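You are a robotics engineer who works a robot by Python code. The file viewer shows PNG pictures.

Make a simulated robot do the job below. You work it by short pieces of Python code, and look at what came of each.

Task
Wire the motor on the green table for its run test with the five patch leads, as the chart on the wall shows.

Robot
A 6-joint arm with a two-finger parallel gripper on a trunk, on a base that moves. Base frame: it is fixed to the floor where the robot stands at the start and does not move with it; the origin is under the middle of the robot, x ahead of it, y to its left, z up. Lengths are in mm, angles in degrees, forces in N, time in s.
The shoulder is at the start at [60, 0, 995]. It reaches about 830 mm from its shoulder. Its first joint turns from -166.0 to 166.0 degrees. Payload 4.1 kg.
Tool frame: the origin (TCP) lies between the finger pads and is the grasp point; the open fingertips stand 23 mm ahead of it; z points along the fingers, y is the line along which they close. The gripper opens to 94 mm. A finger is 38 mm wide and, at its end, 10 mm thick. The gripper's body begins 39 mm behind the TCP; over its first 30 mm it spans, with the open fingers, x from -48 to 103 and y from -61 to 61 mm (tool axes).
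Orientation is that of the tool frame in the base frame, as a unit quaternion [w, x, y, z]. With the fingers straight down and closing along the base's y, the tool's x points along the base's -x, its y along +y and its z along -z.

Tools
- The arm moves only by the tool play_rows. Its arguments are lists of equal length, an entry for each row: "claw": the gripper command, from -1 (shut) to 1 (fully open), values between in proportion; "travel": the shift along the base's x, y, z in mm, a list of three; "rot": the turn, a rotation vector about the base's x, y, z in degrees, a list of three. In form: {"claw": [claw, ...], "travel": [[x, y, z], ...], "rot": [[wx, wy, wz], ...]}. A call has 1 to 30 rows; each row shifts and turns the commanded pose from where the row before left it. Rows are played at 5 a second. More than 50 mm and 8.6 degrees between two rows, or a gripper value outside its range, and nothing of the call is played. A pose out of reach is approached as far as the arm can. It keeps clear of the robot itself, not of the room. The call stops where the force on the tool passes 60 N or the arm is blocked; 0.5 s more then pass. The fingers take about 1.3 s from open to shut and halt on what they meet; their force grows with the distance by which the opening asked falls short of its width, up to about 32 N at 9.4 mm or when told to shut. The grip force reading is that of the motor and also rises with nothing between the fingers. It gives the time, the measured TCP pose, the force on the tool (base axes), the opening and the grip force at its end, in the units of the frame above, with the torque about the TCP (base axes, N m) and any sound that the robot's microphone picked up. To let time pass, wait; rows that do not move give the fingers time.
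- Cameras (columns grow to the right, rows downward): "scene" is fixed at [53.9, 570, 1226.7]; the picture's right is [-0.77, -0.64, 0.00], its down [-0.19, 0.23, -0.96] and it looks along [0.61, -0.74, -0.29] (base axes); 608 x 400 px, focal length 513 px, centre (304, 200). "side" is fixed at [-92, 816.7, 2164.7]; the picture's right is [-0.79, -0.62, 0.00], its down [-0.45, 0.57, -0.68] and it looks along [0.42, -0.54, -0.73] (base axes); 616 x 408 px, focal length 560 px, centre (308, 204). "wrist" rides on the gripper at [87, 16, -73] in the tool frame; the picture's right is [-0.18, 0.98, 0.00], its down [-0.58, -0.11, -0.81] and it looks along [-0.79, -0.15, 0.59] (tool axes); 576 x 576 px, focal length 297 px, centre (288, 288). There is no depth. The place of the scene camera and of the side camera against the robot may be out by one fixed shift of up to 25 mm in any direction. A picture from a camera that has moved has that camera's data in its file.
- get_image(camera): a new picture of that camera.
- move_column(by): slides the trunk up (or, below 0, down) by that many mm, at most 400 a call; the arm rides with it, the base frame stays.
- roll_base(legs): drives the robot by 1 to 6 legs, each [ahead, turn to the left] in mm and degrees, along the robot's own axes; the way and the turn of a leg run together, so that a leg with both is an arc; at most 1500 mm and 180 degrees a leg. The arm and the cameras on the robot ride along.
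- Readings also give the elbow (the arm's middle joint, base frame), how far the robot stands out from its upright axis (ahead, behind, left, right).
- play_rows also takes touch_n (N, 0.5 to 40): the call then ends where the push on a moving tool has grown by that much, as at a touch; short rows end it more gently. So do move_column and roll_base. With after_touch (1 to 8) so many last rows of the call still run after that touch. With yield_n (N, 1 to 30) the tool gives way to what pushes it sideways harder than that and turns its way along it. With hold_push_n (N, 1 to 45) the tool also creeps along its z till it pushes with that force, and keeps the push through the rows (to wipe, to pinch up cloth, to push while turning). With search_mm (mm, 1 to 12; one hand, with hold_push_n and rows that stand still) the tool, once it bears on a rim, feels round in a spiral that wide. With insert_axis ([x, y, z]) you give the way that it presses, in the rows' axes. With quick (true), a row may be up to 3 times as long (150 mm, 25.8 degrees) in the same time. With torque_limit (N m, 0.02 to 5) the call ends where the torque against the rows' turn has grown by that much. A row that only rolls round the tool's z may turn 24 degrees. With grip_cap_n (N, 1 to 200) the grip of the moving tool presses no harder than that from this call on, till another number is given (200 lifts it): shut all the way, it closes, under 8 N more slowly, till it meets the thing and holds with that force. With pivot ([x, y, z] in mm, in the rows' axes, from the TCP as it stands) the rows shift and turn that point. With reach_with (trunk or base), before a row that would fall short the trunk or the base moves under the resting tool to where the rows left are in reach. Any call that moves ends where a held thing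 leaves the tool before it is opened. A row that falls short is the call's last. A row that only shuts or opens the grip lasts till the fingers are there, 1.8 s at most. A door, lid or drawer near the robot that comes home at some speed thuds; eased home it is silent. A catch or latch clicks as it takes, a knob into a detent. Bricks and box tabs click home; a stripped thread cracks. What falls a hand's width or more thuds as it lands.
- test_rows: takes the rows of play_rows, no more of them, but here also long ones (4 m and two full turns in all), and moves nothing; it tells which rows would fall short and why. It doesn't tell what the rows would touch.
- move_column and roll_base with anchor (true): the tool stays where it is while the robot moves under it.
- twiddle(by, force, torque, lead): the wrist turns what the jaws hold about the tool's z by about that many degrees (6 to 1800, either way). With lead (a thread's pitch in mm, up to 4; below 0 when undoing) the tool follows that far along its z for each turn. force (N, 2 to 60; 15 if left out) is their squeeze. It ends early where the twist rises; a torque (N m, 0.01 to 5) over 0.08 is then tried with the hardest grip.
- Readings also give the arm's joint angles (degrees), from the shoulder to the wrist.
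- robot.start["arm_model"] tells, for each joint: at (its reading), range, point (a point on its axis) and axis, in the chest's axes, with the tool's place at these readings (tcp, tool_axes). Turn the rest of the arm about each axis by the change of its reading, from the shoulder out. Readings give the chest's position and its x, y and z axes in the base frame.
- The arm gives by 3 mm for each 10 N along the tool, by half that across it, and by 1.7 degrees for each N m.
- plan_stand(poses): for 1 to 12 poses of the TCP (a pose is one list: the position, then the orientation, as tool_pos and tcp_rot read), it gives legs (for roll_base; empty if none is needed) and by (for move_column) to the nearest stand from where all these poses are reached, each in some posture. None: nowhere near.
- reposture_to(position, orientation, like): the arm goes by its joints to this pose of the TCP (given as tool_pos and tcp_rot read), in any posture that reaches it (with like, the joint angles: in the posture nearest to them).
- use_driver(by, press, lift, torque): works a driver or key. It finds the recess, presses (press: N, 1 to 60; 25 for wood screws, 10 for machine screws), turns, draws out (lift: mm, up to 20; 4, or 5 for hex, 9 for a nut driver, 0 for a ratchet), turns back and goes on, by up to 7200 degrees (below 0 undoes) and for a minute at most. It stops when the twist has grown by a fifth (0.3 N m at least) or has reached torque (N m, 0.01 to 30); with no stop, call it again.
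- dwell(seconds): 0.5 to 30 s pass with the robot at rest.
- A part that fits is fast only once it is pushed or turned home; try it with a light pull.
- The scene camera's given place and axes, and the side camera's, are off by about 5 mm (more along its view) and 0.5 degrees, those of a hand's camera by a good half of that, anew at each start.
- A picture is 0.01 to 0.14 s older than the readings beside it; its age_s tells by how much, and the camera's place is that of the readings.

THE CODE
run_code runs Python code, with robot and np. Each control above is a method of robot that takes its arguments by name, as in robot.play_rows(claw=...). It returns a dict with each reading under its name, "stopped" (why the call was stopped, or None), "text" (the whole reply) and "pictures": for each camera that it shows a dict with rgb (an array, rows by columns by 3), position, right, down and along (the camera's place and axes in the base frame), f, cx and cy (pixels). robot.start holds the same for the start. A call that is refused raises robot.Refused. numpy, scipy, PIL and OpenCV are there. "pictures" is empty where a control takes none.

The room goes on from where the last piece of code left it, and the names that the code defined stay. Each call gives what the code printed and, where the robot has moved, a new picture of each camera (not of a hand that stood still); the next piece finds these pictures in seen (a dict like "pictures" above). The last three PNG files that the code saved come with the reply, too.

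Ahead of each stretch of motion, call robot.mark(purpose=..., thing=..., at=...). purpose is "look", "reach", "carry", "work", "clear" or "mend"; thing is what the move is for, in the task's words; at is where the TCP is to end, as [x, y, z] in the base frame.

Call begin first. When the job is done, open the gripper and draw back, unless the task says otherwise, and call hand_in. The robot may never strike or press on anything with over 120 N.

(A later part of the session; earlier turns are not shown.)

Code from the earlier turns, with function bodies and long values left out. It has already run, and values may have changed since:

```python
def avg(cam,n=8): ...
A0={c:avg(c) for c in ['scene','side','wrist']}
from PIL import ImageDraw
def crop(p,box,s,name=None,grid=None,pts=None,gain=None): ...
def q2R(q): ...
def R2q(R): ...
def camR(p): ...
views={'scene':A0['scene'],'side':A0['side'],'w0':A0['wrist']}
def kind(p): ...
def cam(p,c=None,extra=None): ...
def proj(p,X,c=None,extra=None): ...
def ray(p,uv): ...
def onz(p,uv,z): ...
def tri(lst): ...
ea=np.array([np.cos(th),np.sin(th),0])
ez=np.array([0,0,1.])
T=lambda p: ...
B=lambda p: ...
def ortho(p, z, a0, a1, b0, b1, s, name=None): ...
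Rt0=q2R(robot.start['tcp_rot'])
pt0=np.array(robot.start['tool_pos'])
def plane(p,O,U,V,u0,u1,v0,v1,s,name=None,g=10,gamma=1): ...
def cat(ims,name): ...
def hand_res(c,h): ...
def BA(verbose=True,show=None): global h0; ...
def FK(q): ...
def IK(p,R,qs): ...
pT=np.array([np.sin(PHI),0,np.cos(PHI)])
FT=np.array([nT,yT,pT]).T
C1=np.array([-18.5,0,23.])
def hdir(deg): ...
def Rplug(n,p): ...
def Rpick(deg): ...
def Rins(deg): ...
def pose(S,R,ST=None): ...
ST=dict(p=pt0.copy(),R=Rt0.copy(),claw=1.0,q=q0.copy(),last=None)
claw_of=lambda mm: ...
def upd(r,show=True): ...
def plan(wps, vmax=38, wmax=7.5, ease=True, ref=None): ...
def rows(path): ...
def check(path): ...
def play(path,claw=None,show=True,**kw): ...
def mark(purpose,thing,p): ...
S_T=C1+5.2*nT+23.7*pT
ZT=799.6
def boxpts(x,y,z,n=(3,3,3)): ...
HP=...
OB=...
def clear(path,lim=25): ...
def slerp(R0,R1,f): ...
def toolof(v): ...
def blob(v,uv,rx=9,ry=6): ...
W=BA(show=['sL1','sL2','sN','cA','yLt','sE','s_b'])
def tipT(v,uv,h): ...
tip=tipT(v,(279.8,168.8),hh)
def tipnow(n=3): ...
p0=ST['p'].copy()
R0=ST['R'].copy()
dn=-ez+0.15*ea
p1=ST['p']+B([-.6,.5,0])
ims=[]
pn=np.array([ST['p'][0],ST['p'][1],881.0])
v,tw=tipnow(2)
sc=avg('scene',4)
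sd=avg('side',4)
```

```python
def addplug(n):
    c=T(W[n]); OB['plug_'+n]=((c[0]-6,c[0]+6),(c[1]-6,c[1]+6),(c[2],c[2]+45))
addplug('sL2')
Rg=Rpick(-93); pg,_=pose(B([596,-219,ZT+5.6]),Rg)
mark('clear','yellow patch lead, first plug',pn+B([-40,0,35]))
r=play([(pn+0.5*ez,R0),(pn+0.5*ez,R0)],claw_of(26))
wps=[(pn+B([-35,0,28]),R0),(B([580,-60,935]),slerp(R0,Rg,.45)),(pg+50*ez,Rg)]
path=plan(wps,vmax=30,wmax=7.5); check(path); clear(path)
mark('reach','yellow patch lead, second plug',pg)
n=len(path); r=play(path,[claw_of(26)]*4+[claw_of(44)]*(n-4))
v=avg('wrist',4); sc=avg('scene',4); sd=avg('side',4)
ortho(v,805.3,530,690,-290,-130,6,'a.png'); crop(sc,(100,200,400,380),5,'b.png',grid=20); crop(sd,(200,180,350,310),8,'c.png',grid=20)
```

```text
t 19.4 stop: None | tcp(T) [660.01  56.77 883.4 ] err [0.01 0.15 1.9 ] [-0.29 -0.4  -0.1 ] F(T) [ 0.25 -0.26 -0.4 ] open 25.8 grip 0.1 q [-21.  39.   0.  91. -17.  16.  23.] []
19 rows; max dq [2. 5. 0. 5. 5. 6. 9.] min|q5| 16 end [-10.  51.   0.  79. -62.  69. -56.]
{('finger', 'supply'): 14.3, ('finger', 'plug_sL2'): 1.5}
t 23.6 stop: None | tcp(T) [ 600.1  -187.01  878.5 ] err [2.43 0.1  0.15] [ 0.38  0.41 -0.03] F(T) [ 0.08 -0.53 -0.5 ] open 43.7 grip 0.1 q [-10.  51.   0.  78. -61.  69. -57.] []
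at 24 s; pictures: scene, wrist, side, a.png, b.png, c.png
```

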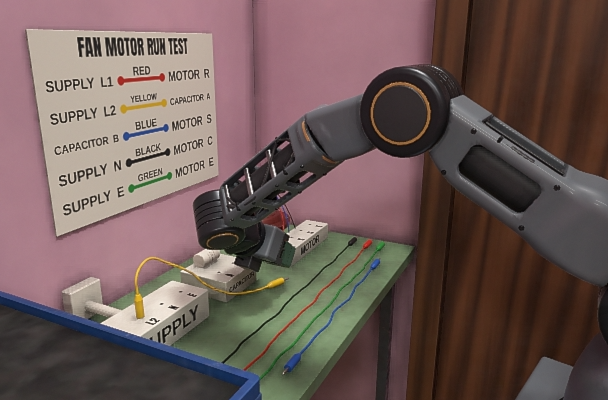

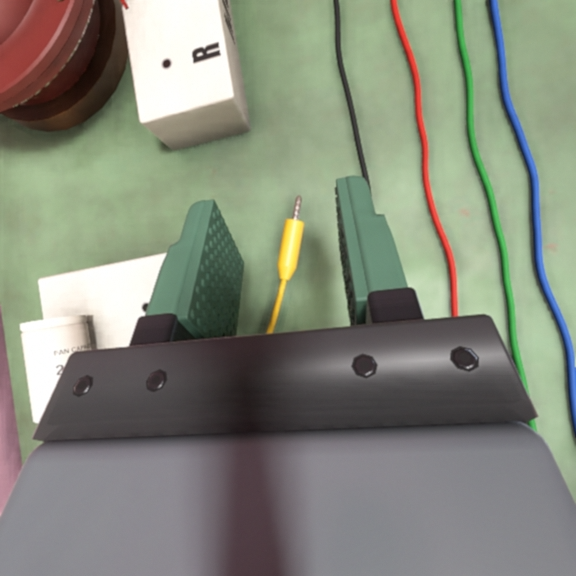

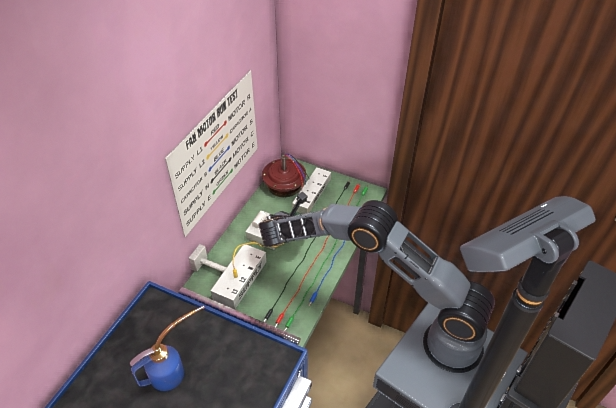

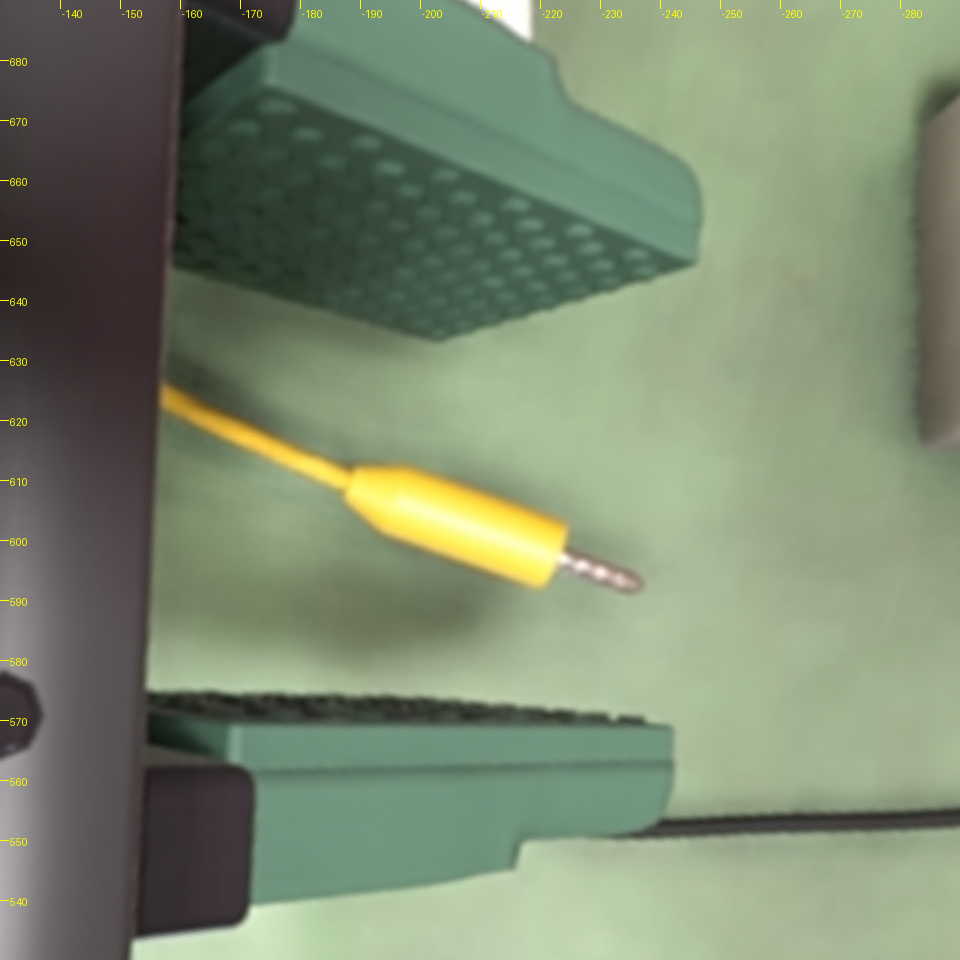

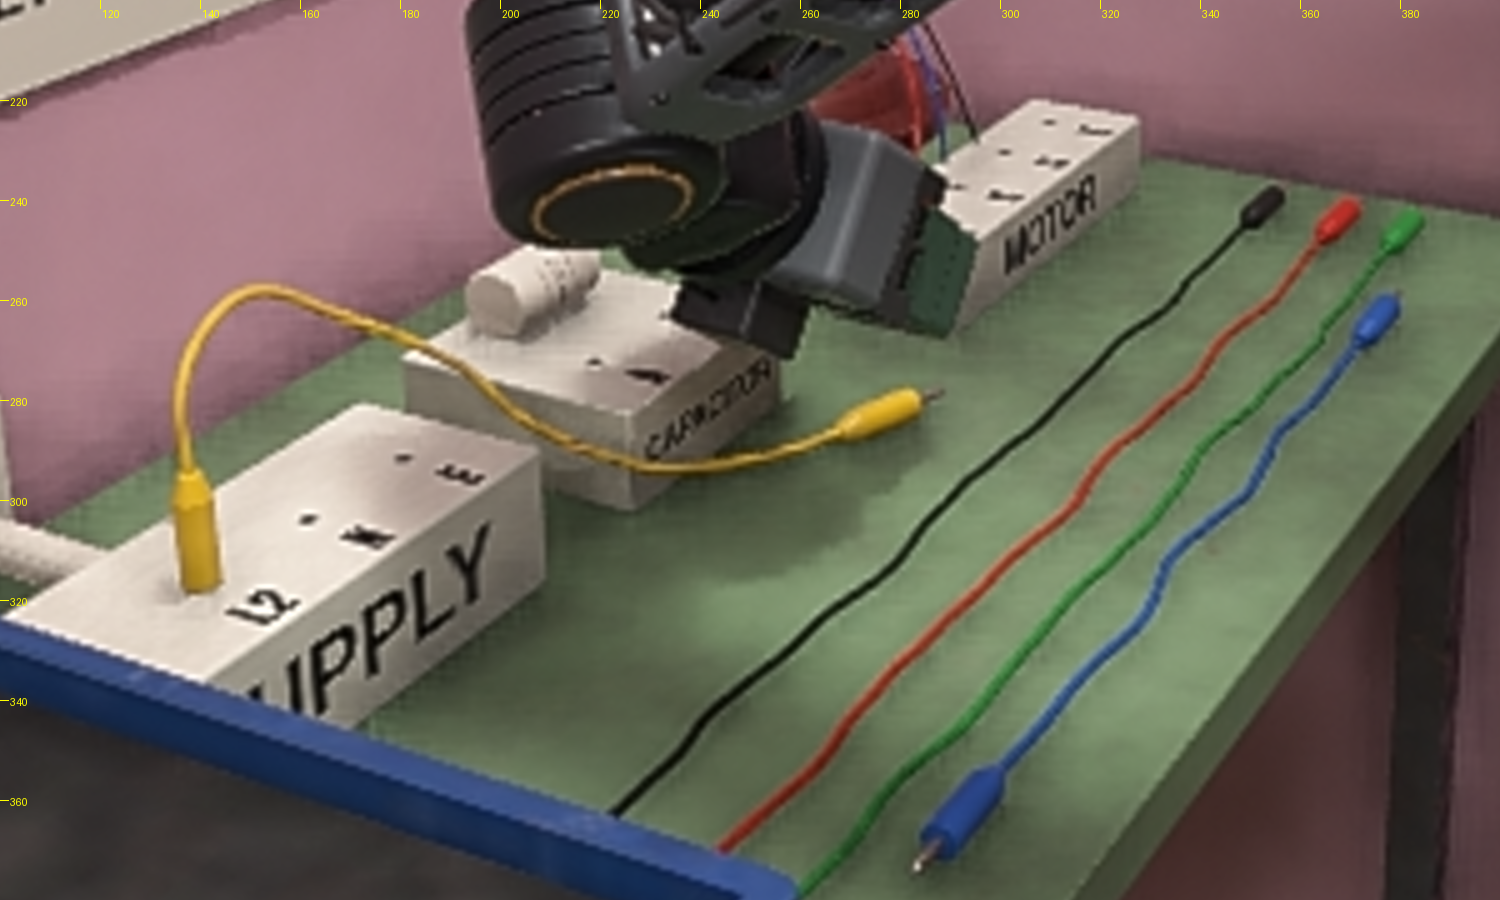

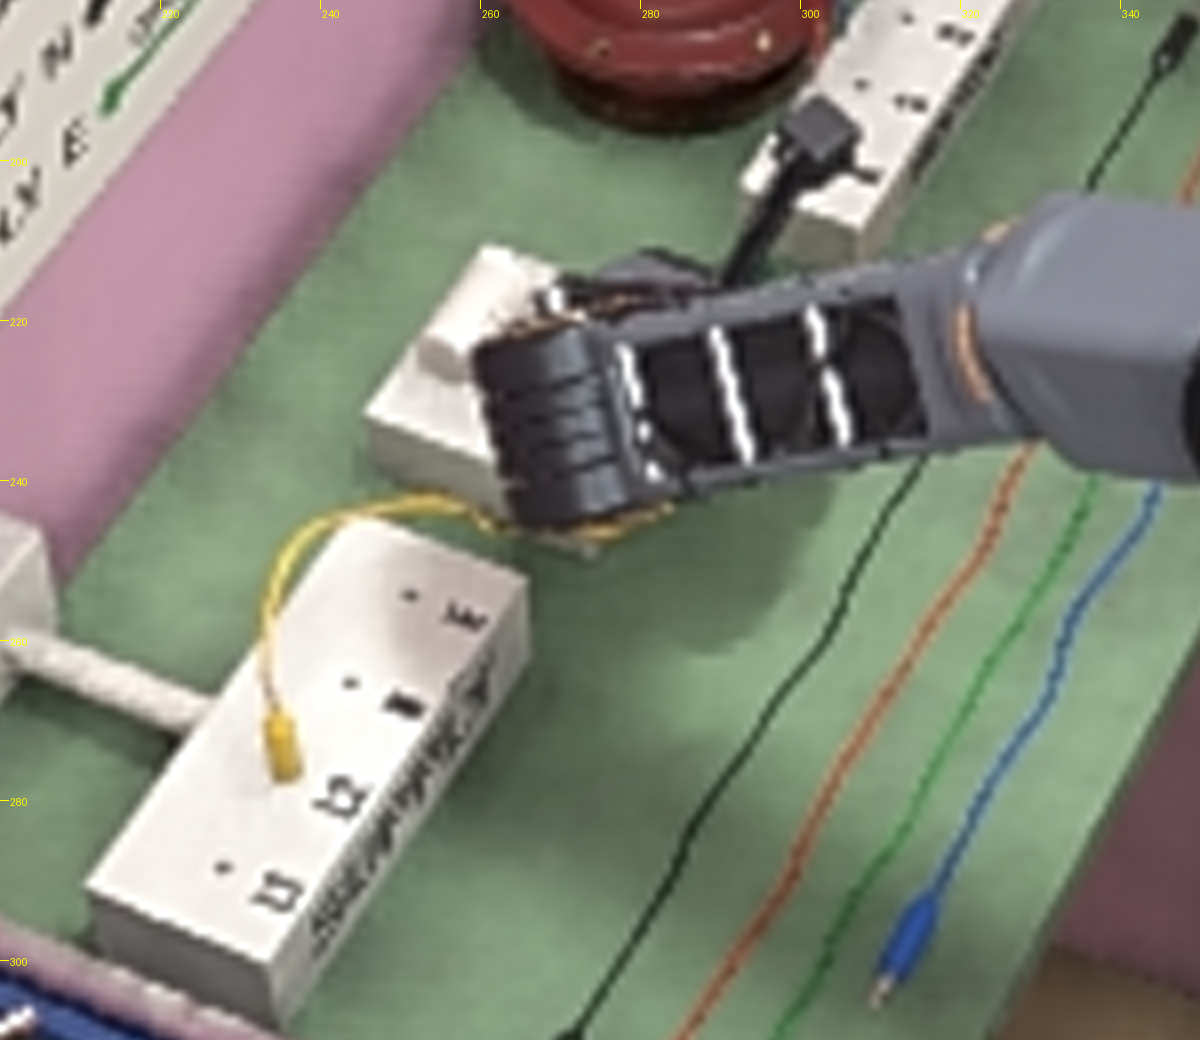

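```python
views['w4']=v
pm,Rm=toolof(v)
def wire(im,p,box,s,pm,Rm,b,col=(0,255,255)):
    d=ImageDraw.Draw(im); P=boxpts(*b,(2,2,2)); uv=(proj(p,pm+P@Rm.T)-np.array(box[:2]))*s
    for i in range(8):
        for j in range(i):
            if (P[i]!=P[j]).sum()==1: d.line([tuple(uv[i]),tuple(uv[j])],fill=col)
    return im
q=dict(sc);q['rgb']=255*(q['rgb']/255)**.55
bx=(185,205,305,290); im=crop(q,bx,12,grid=10)
wire(im,sc,bx,12,pm,Rm,((-26,26),(-47,47),(-95,-39))); wire(im,sc,bx,12,pm,Rm,((-48,-26),(-40,0),(-100,-60)),(255,0,255)); im.save('a.png')
q=dict(A0['side']);q['rgb']=255*(q['rgb']/255)**.55
bx=(335,155,400,230); im=crop(q,bx,14,grid=10)
wire(im,q,bx,14,pt0,Rt0,((-26,26),(-47,47),(-95,-39))); wire(im,q,bx,14,pt0,Rt0,((-48,-26),(-40,0),(-100,-60)),(255,0,255)); im.save('b.png')
```

```text
at 24 s; pictures: a.png, b.png
```

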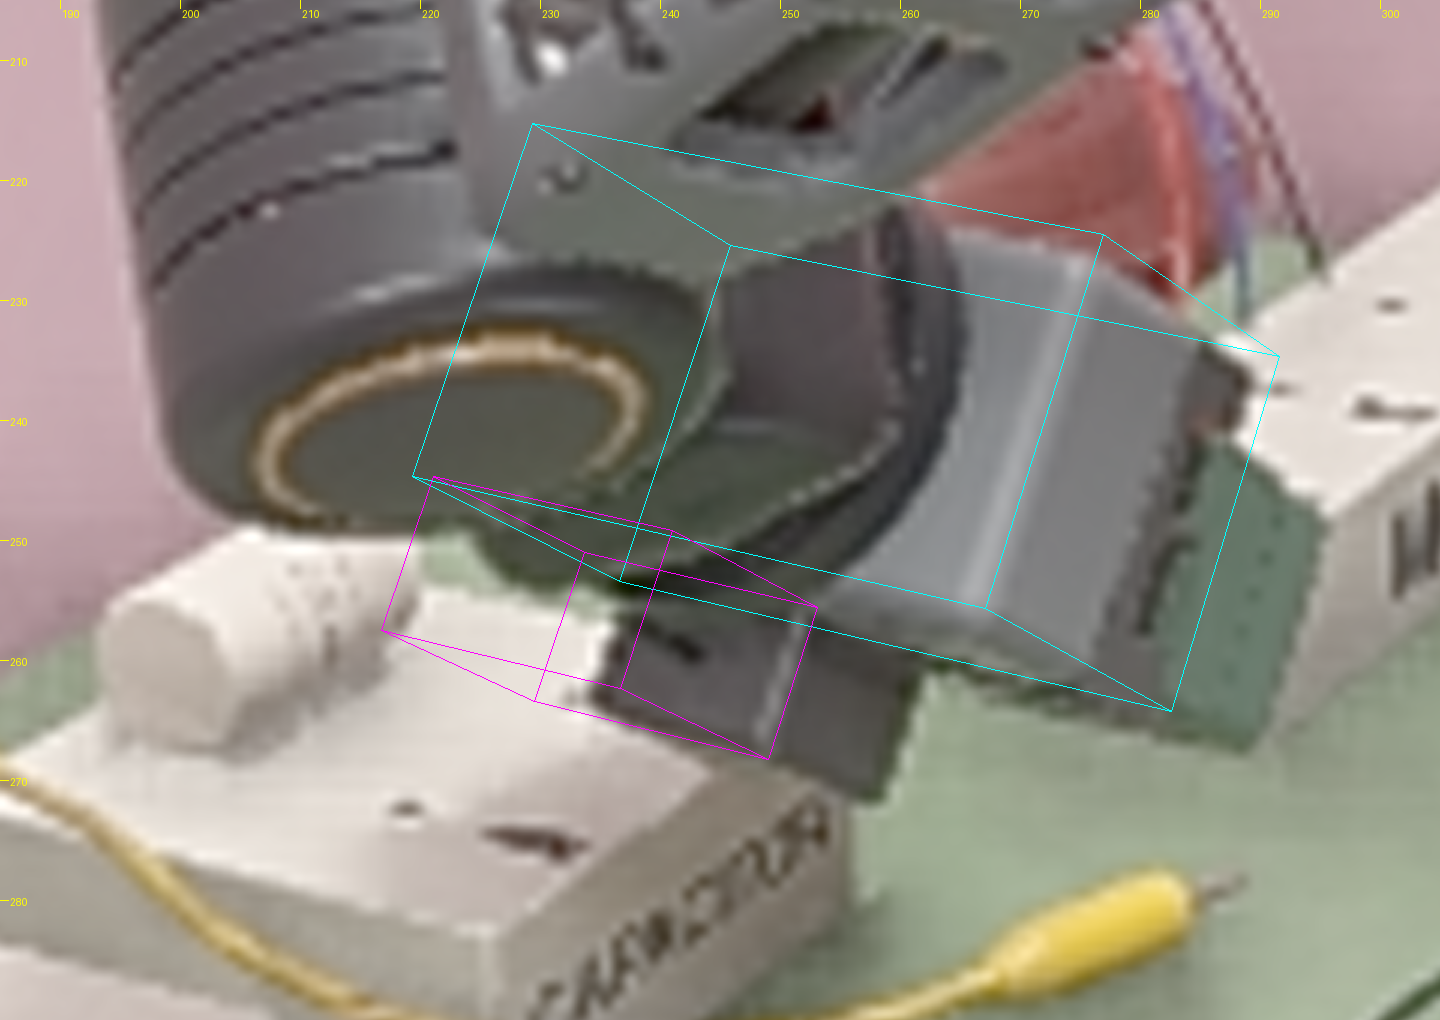

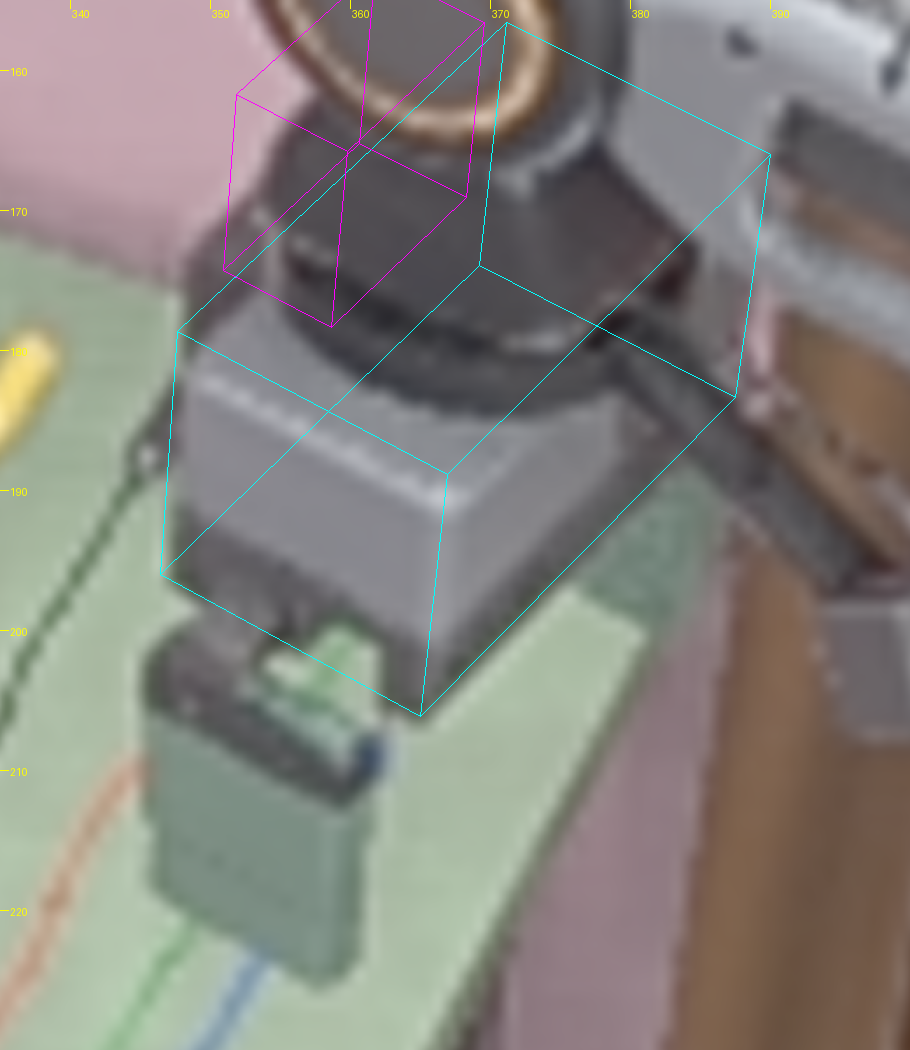

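```python
HP['block']=boxpts((-48,-26),(-18,18),(-85,-43))
def offs(v): return (toolof(v)[0]+ST['mp'])/2-ST['p']
print(T(offs(v)))
ZC=799.6
def grasp_pose(a,b,hd,d=23.7):
    R=Rpick(hd); c=B([a,b,ZC])-d*hdir(hd); return c-R@C1,R
def down(pg,Rg,v,op):
    o=offs(v); o[2]=0
    p=pg-0.7*o
    path=plan([(p+5*ez,Rg)],vmax=18)+[(p+1.5*ez,Rg),(p,Rg)]; clear(path,8)
    return play(path,claw_of(op))
hd=-92; gp=np.array([596.3,-199.1]); sh=gp+24.5*np.array([np.cos(np.radians(hd)),np.sin(np.radians(hd))])
pg,Rg=grasp_pose(*sh,hd)
mark('reach','yellow patch lead, second plug',pg)
r=down(pg,Rg,v,44)
v=avg('wrist',3); pm,Rm=toolof(v); print('C1',T(pm+Rm@C1),T(ST['mp']+ST['mR']@C1))
crop(v,(150,130,420,350),5,'a.png',grid=20,pts=[proj(v,pm+Rm@(S_T+k*pT)) for k in(0,15,-30)])
```

```text
[1.55 0.07 0.15]
{('body', 'cap'): 3.7, ('finger', 'table'): 0.0}
t 25.0 stop: None | tcp(T) [ 597.06 -191.34  828.6 ] err [1.58 0.38 0.65] [ 0.34  0.39 -0.01] F(T) [ 0.8  -0.08  2.5 ] open 43.5 grip 0.1 q [ -9.  56.   0.  78. -64.  65. -52.] []
C1 [ 594.27 -198.84  800.2 ] [ 596.62 -199.36  800.2 ]
at 25 s; pictures: scene, wrist, side, a.png
```

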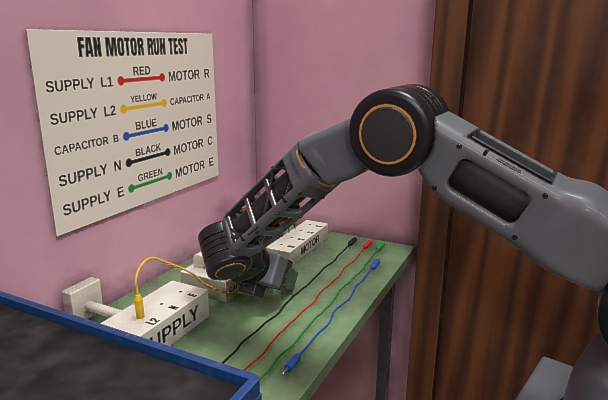

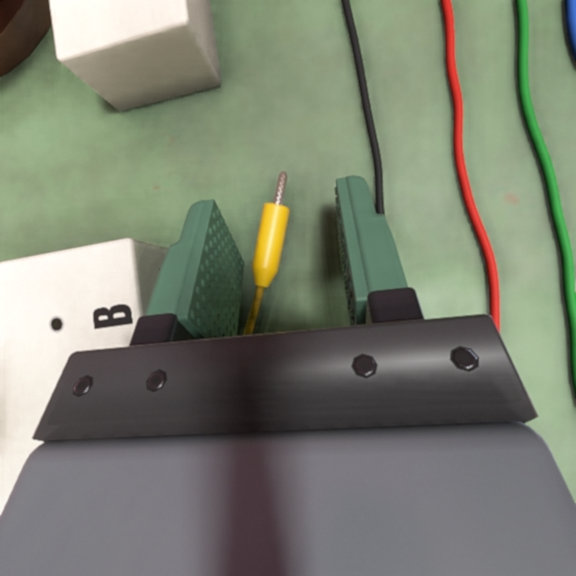

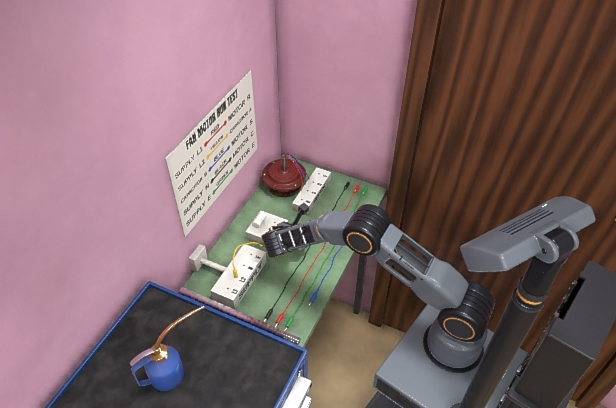

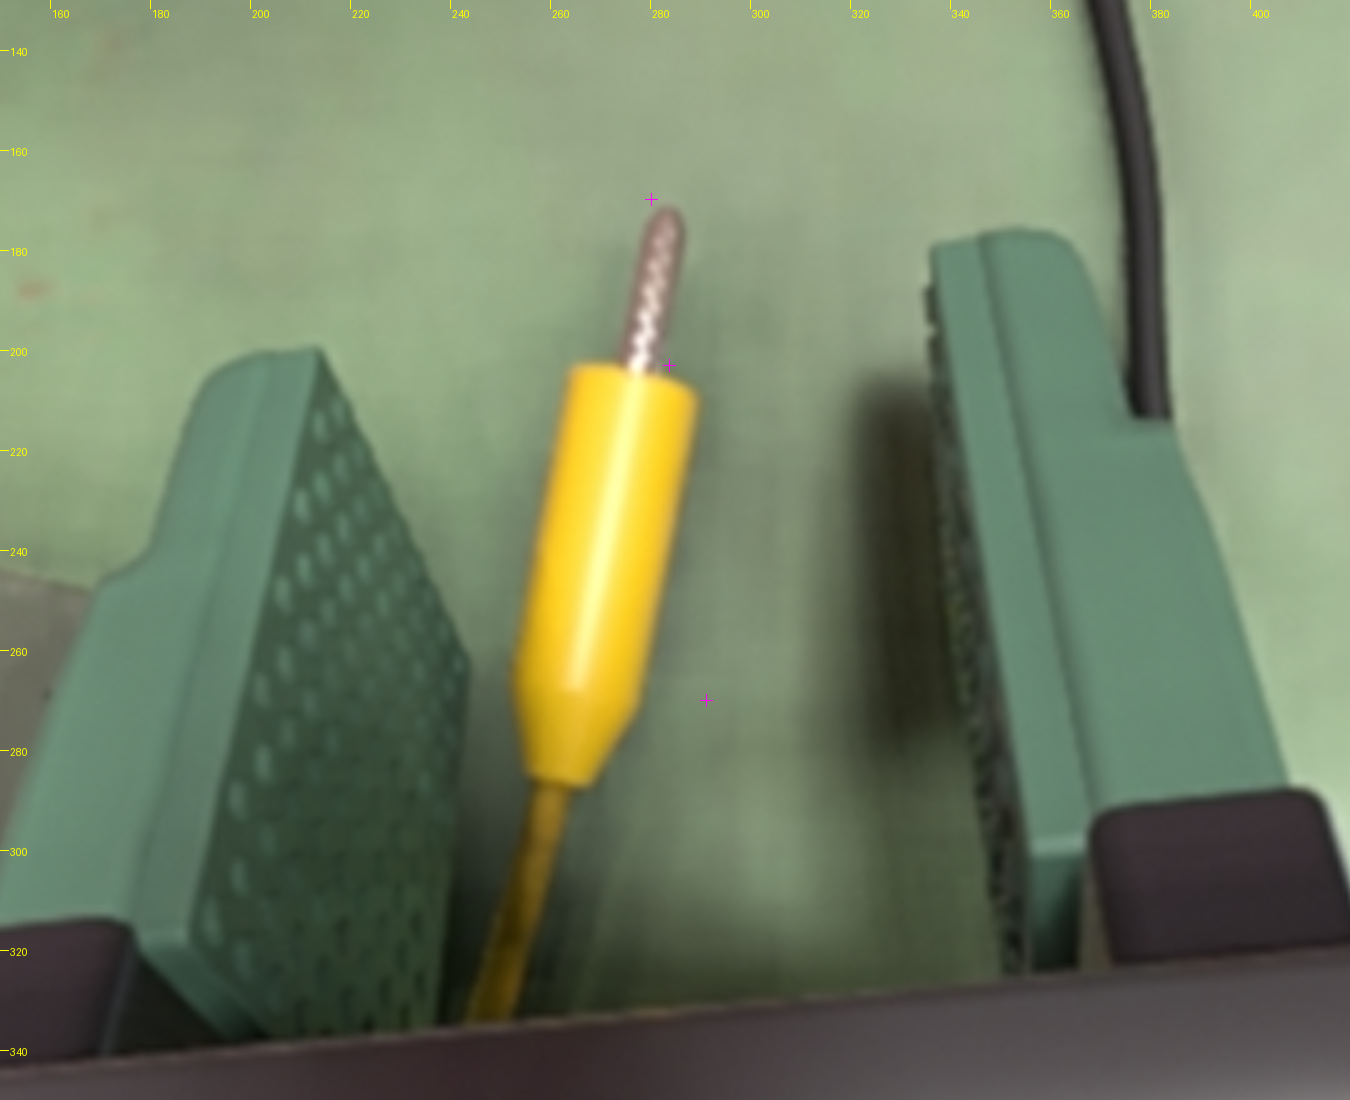

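```python
def shut(cl=(-1,)):
    p=ST['p']+0.3*ez
    r=play([(p,ST['R'].copy())]*len(cl),list(cl))
    v=avg('wrist',4); pm,Rm=toolof(v); print('C1',T(pm+Rm@C1),T(ST['mp']+ST['mR']@C1))
    crop(v,(230,150,340,300),8,'a.png',grid=10,pts=[proj(v,pm+Rm@(S_T+k*pT)) for k in(0,15,-30)])
    return v
v=shut()
```

```text
t 26.0 stop: None | tcp(T) [ 596.1  -190.61  829.7 ] err [0.62 1.11 1.45] [ 0.36  0.18 -0.08] F(T) [0.04 0.61 0.2 ] open 11.0 grip 32.1 q [ -9.  56.   0.  79. -64.  65. -52.] []
C1 [ 595.63 -199.01  799.9 ] [ 595.75 -198.64  801.3 ]
at 26 s; pictures: scene, wrist, side, a.png
```

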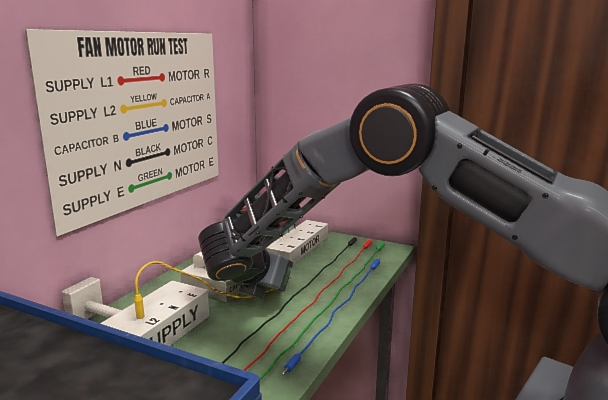

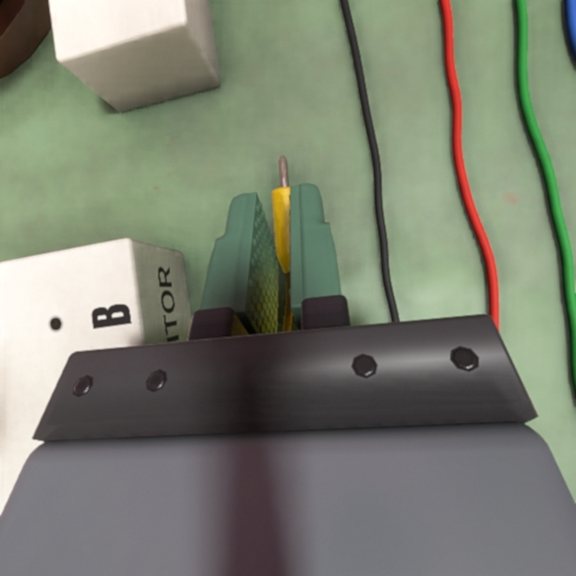

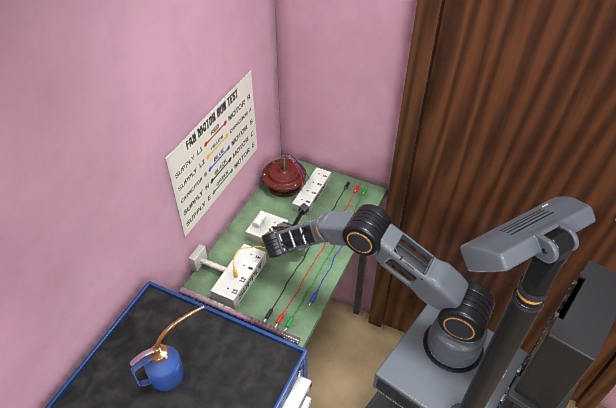

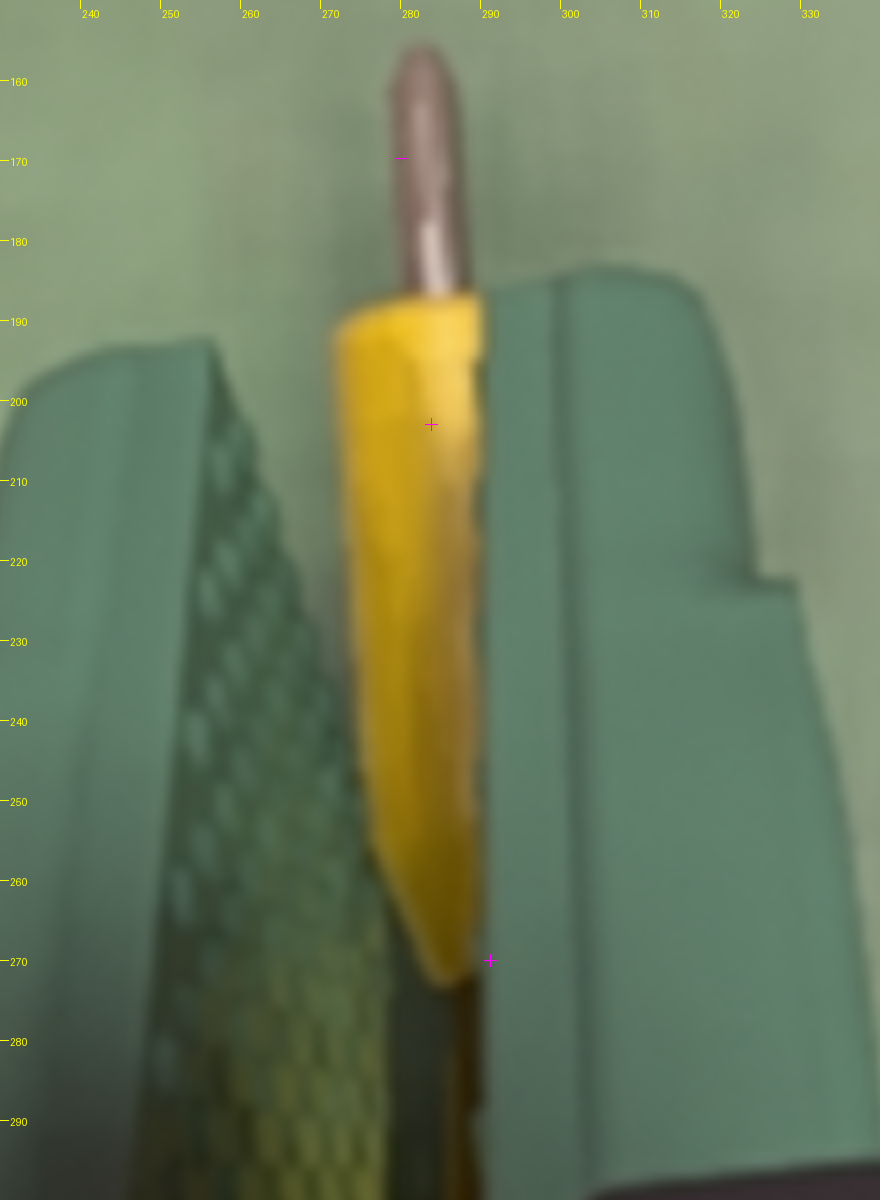

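```python
p=ST['p']+6.3*hdir(-92)
mark('mend','yellow patch lead, second plug',p)
r=play([(ST['p'].copy(),Rg)],claw_of(18))
r=play([(p+0.6*ez,Rg),(p-0.5*ez,Rg)],claw_of(18))
v=avg('wrist',3); pm,Rm=toolof(v); print('C1',T(pm+Rm@C1),T(ST['mp']+ST['mR']@C1))
crop(v,(230,150,340,300),8,'a.png',grid=10,pts=[proj(v,pm+Rm@(S_T+k*pT)) for k in(0,15,-30)])
```

```text
t 26.8 stop: None | tcp(T) [ 596.1  -190.61  829.6 ] err [0.62 1.11 1.35] [ 0.36  0.18 -0.08] F(T) [0.91 0.82 0.4 ] open 17.7 grip 0.0 q [ -9.  56.   0.  79. -64.  65. -52.] []
t 27.6 stop: None | tcp(T) [ 596.46 -197.98  829.2 ] err [1.21 0.04 1.45] [ 0.36  0.18 -0.08] F(T) [-0.14 -0.17 -0.6 ] open 17.7 grip 0.1 q [ -9.  56.   0.  79. -64.  65. -52.] []
C1 [ 594.35 -205.55  800.9 ] [ 596.12 -206.01  800.8 ]
at 28 s; pictures: scene, wrist, side, a.png
```

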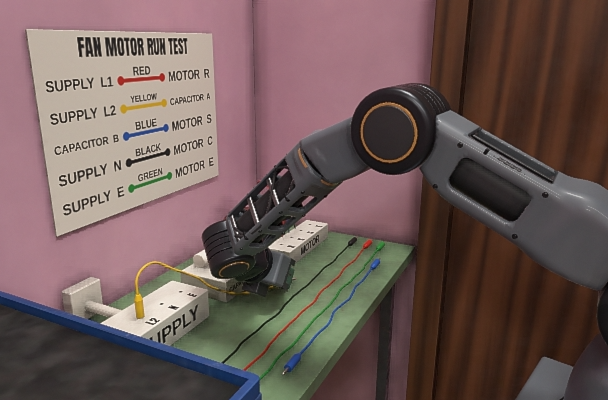

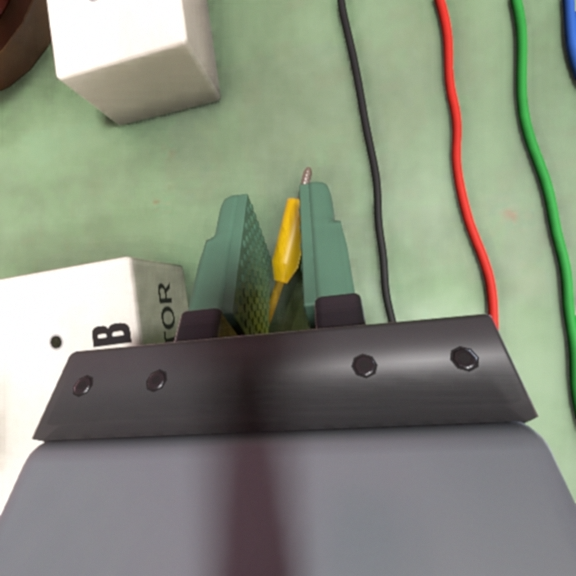

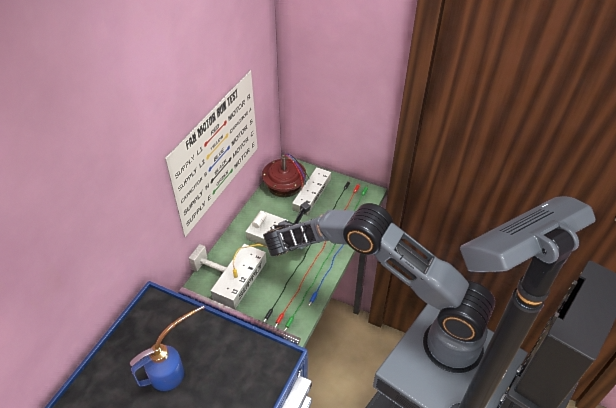

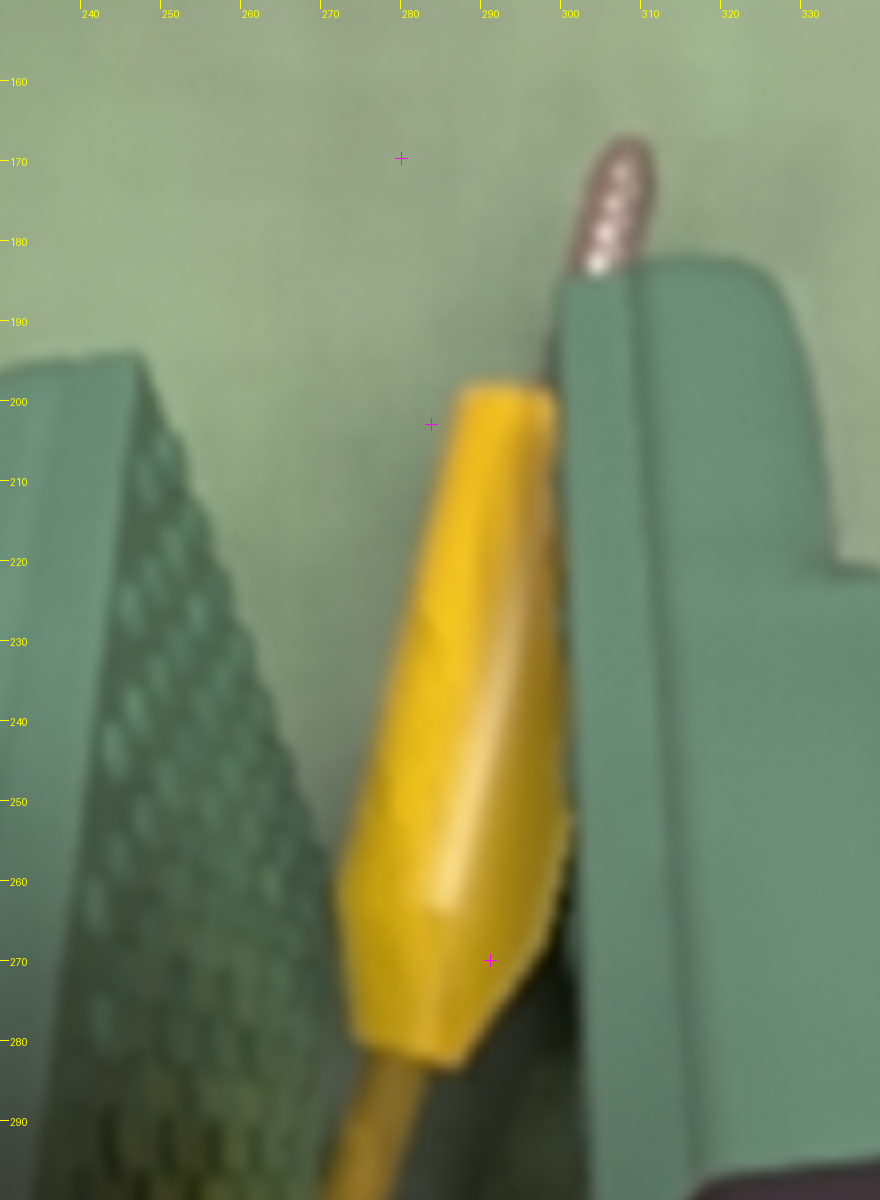

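```python
p=ST['p']+3*hdir(-92)-1.0*ez
r=play([(p,Rg)],claw_of(18))
v=shut()
```

```text
t 28.1 stop: None | tcp(T) [ 596.57 -198.41  827.9 ] err [1.42 2.61 1.15] [0.33 0.07 0.07] F(T) [-0.72  2.22  3.3 ] open 17.7 grip 0.0 q [ -8.  56.   0.  79. -64.  64. -52.] []
t 28.8 stop: None | tcp(T) [ 596.11 -200.87  828.  ] err [0.96 0.15 0.95] [0.33 0.07 0.07] F(T) [-0.2   1.38  3.5 ] open 10.7 grip 31.8 q [ -8.  56.   0.  79. -64.  64. -52.] []
C1 [ 595.08 -208.23  799.18] [ 595.84 -208.93  799.61]
at 29 s; pictures: scene, wrist, side, a.png
```

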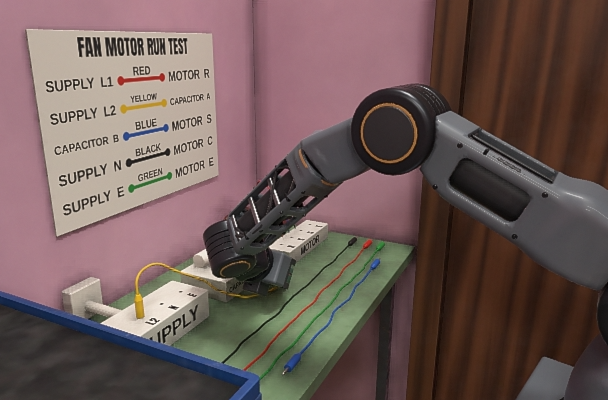

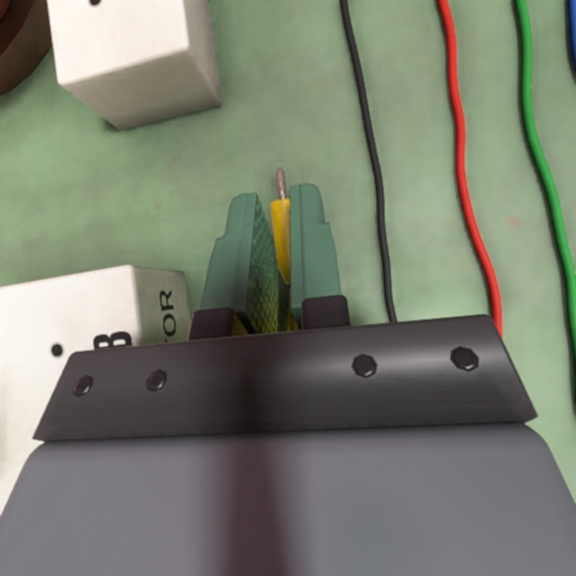

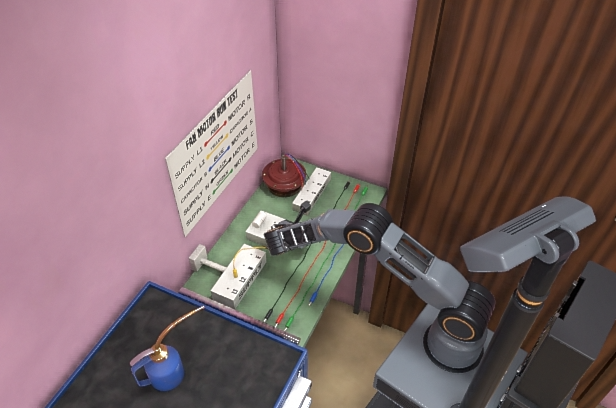

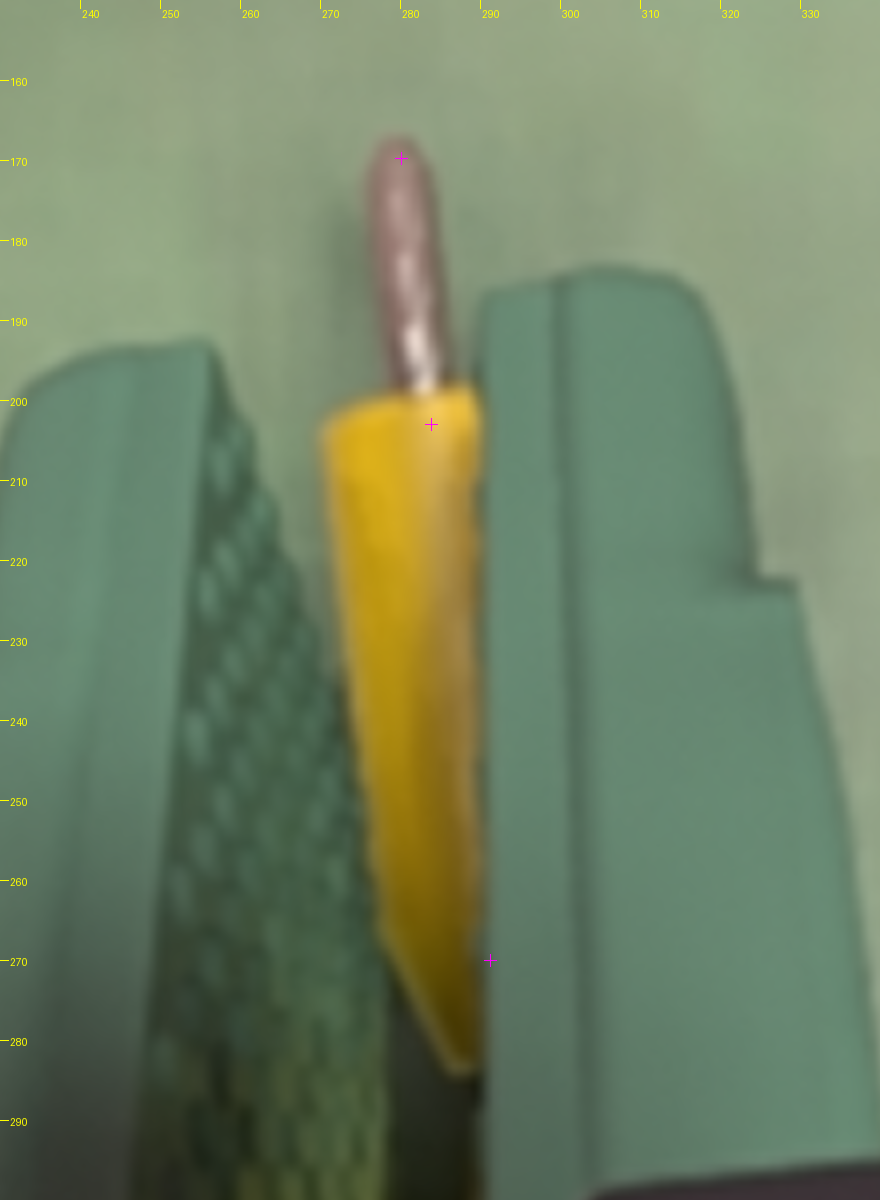

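```python
def hover_look(n,names,box=(200,110,360,260)):
    v=avg('wrist',5); sc=avg('scene',4); pm,Rm=toolof(v); tw=pm+Rm@tip
    a=crop(v,box,6,grid=10,pts=[proj(v,W[n]),proj(v,tw)])
    u=proj(sc,W[n]); b=crop(sc,(u[0]-16,u[1]-30,u[0]+16,u[1]+8),24,grid=5,pts=[proj(sc,tw),u])
    cat([a,b],'a.png')
    ob={k:blob(v,proj(v,W[k])) for k in names}; print({k:(np.array(ob[k]),np.array(ob[k])-proj(v,W[k])) for k in ob})
    print('tip',T(tw),'socket',T(W[n]),'seen',T(onz(v,ob[n],W[n][2])),'pin dir',T(Rm@pT))
    return v,sc,ob
tip=tipT(v,(279.3,166.8),5.3); print((tip-C1)@FT)
Ri=Rins(180); R0=ST['R'].copy(); S0=ST['p']+R0@S_T
wps=[pose(S0+B([-2,8,25]),R0),pose(B([605,-180,870]),slerp(R0,Ri,.45)),pose(W['cA']+B([-25,-3,40]),slerp(R0,Ri,.93)),pose(W['cA']+8*ez,Ri,tip)]
path=plan(wps,vmax=25,wmax=7.5,ref=S_T); check(path); clear(path)
mark('carry','yellow patch lead to CAPACITOR A',pose(W['cA'],Ri)[0])
r=play(path,-1)
v,sc,ob=hover_look('cA',['cA','cB'])
```

```text
[ 5.3  -0.25 40.06]
19 rows; max dq [1. 3. 0. 1. 7. 4. 2.] min|q5| 20 end [  1.  39.   0.  88.  24.  20. -34.]
{('finger', 'table'): 11.4, ('body', 'cap'): 5.8}
t 33.1 stop: None | tcp(T) [ 661.24 -138.64  896.5 ] err [ 0.42 -0.87  2.23] [-0.08 -0.38 -0.29] F(T) [0.07 0.29 0.1 ] open 10.7 grip 32.1 q [  1.  39.   0.  88.  24.  20. -34.] []
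{'cA': (array([281.09, 147.08]), array([0.65, 2.77])), 'cB': (array([186.45, 163.95]), array([0.22, 1.75]))}
tip [ 684.35 -139.68  847.59] socket [ 683.86 -138.02  837.97] seen [ 686.39 -138.18  837.97] pin dir [ 0.01 -0.   -1.  ]
at 33 s; pictures: scene, wrist, side, a.png
```

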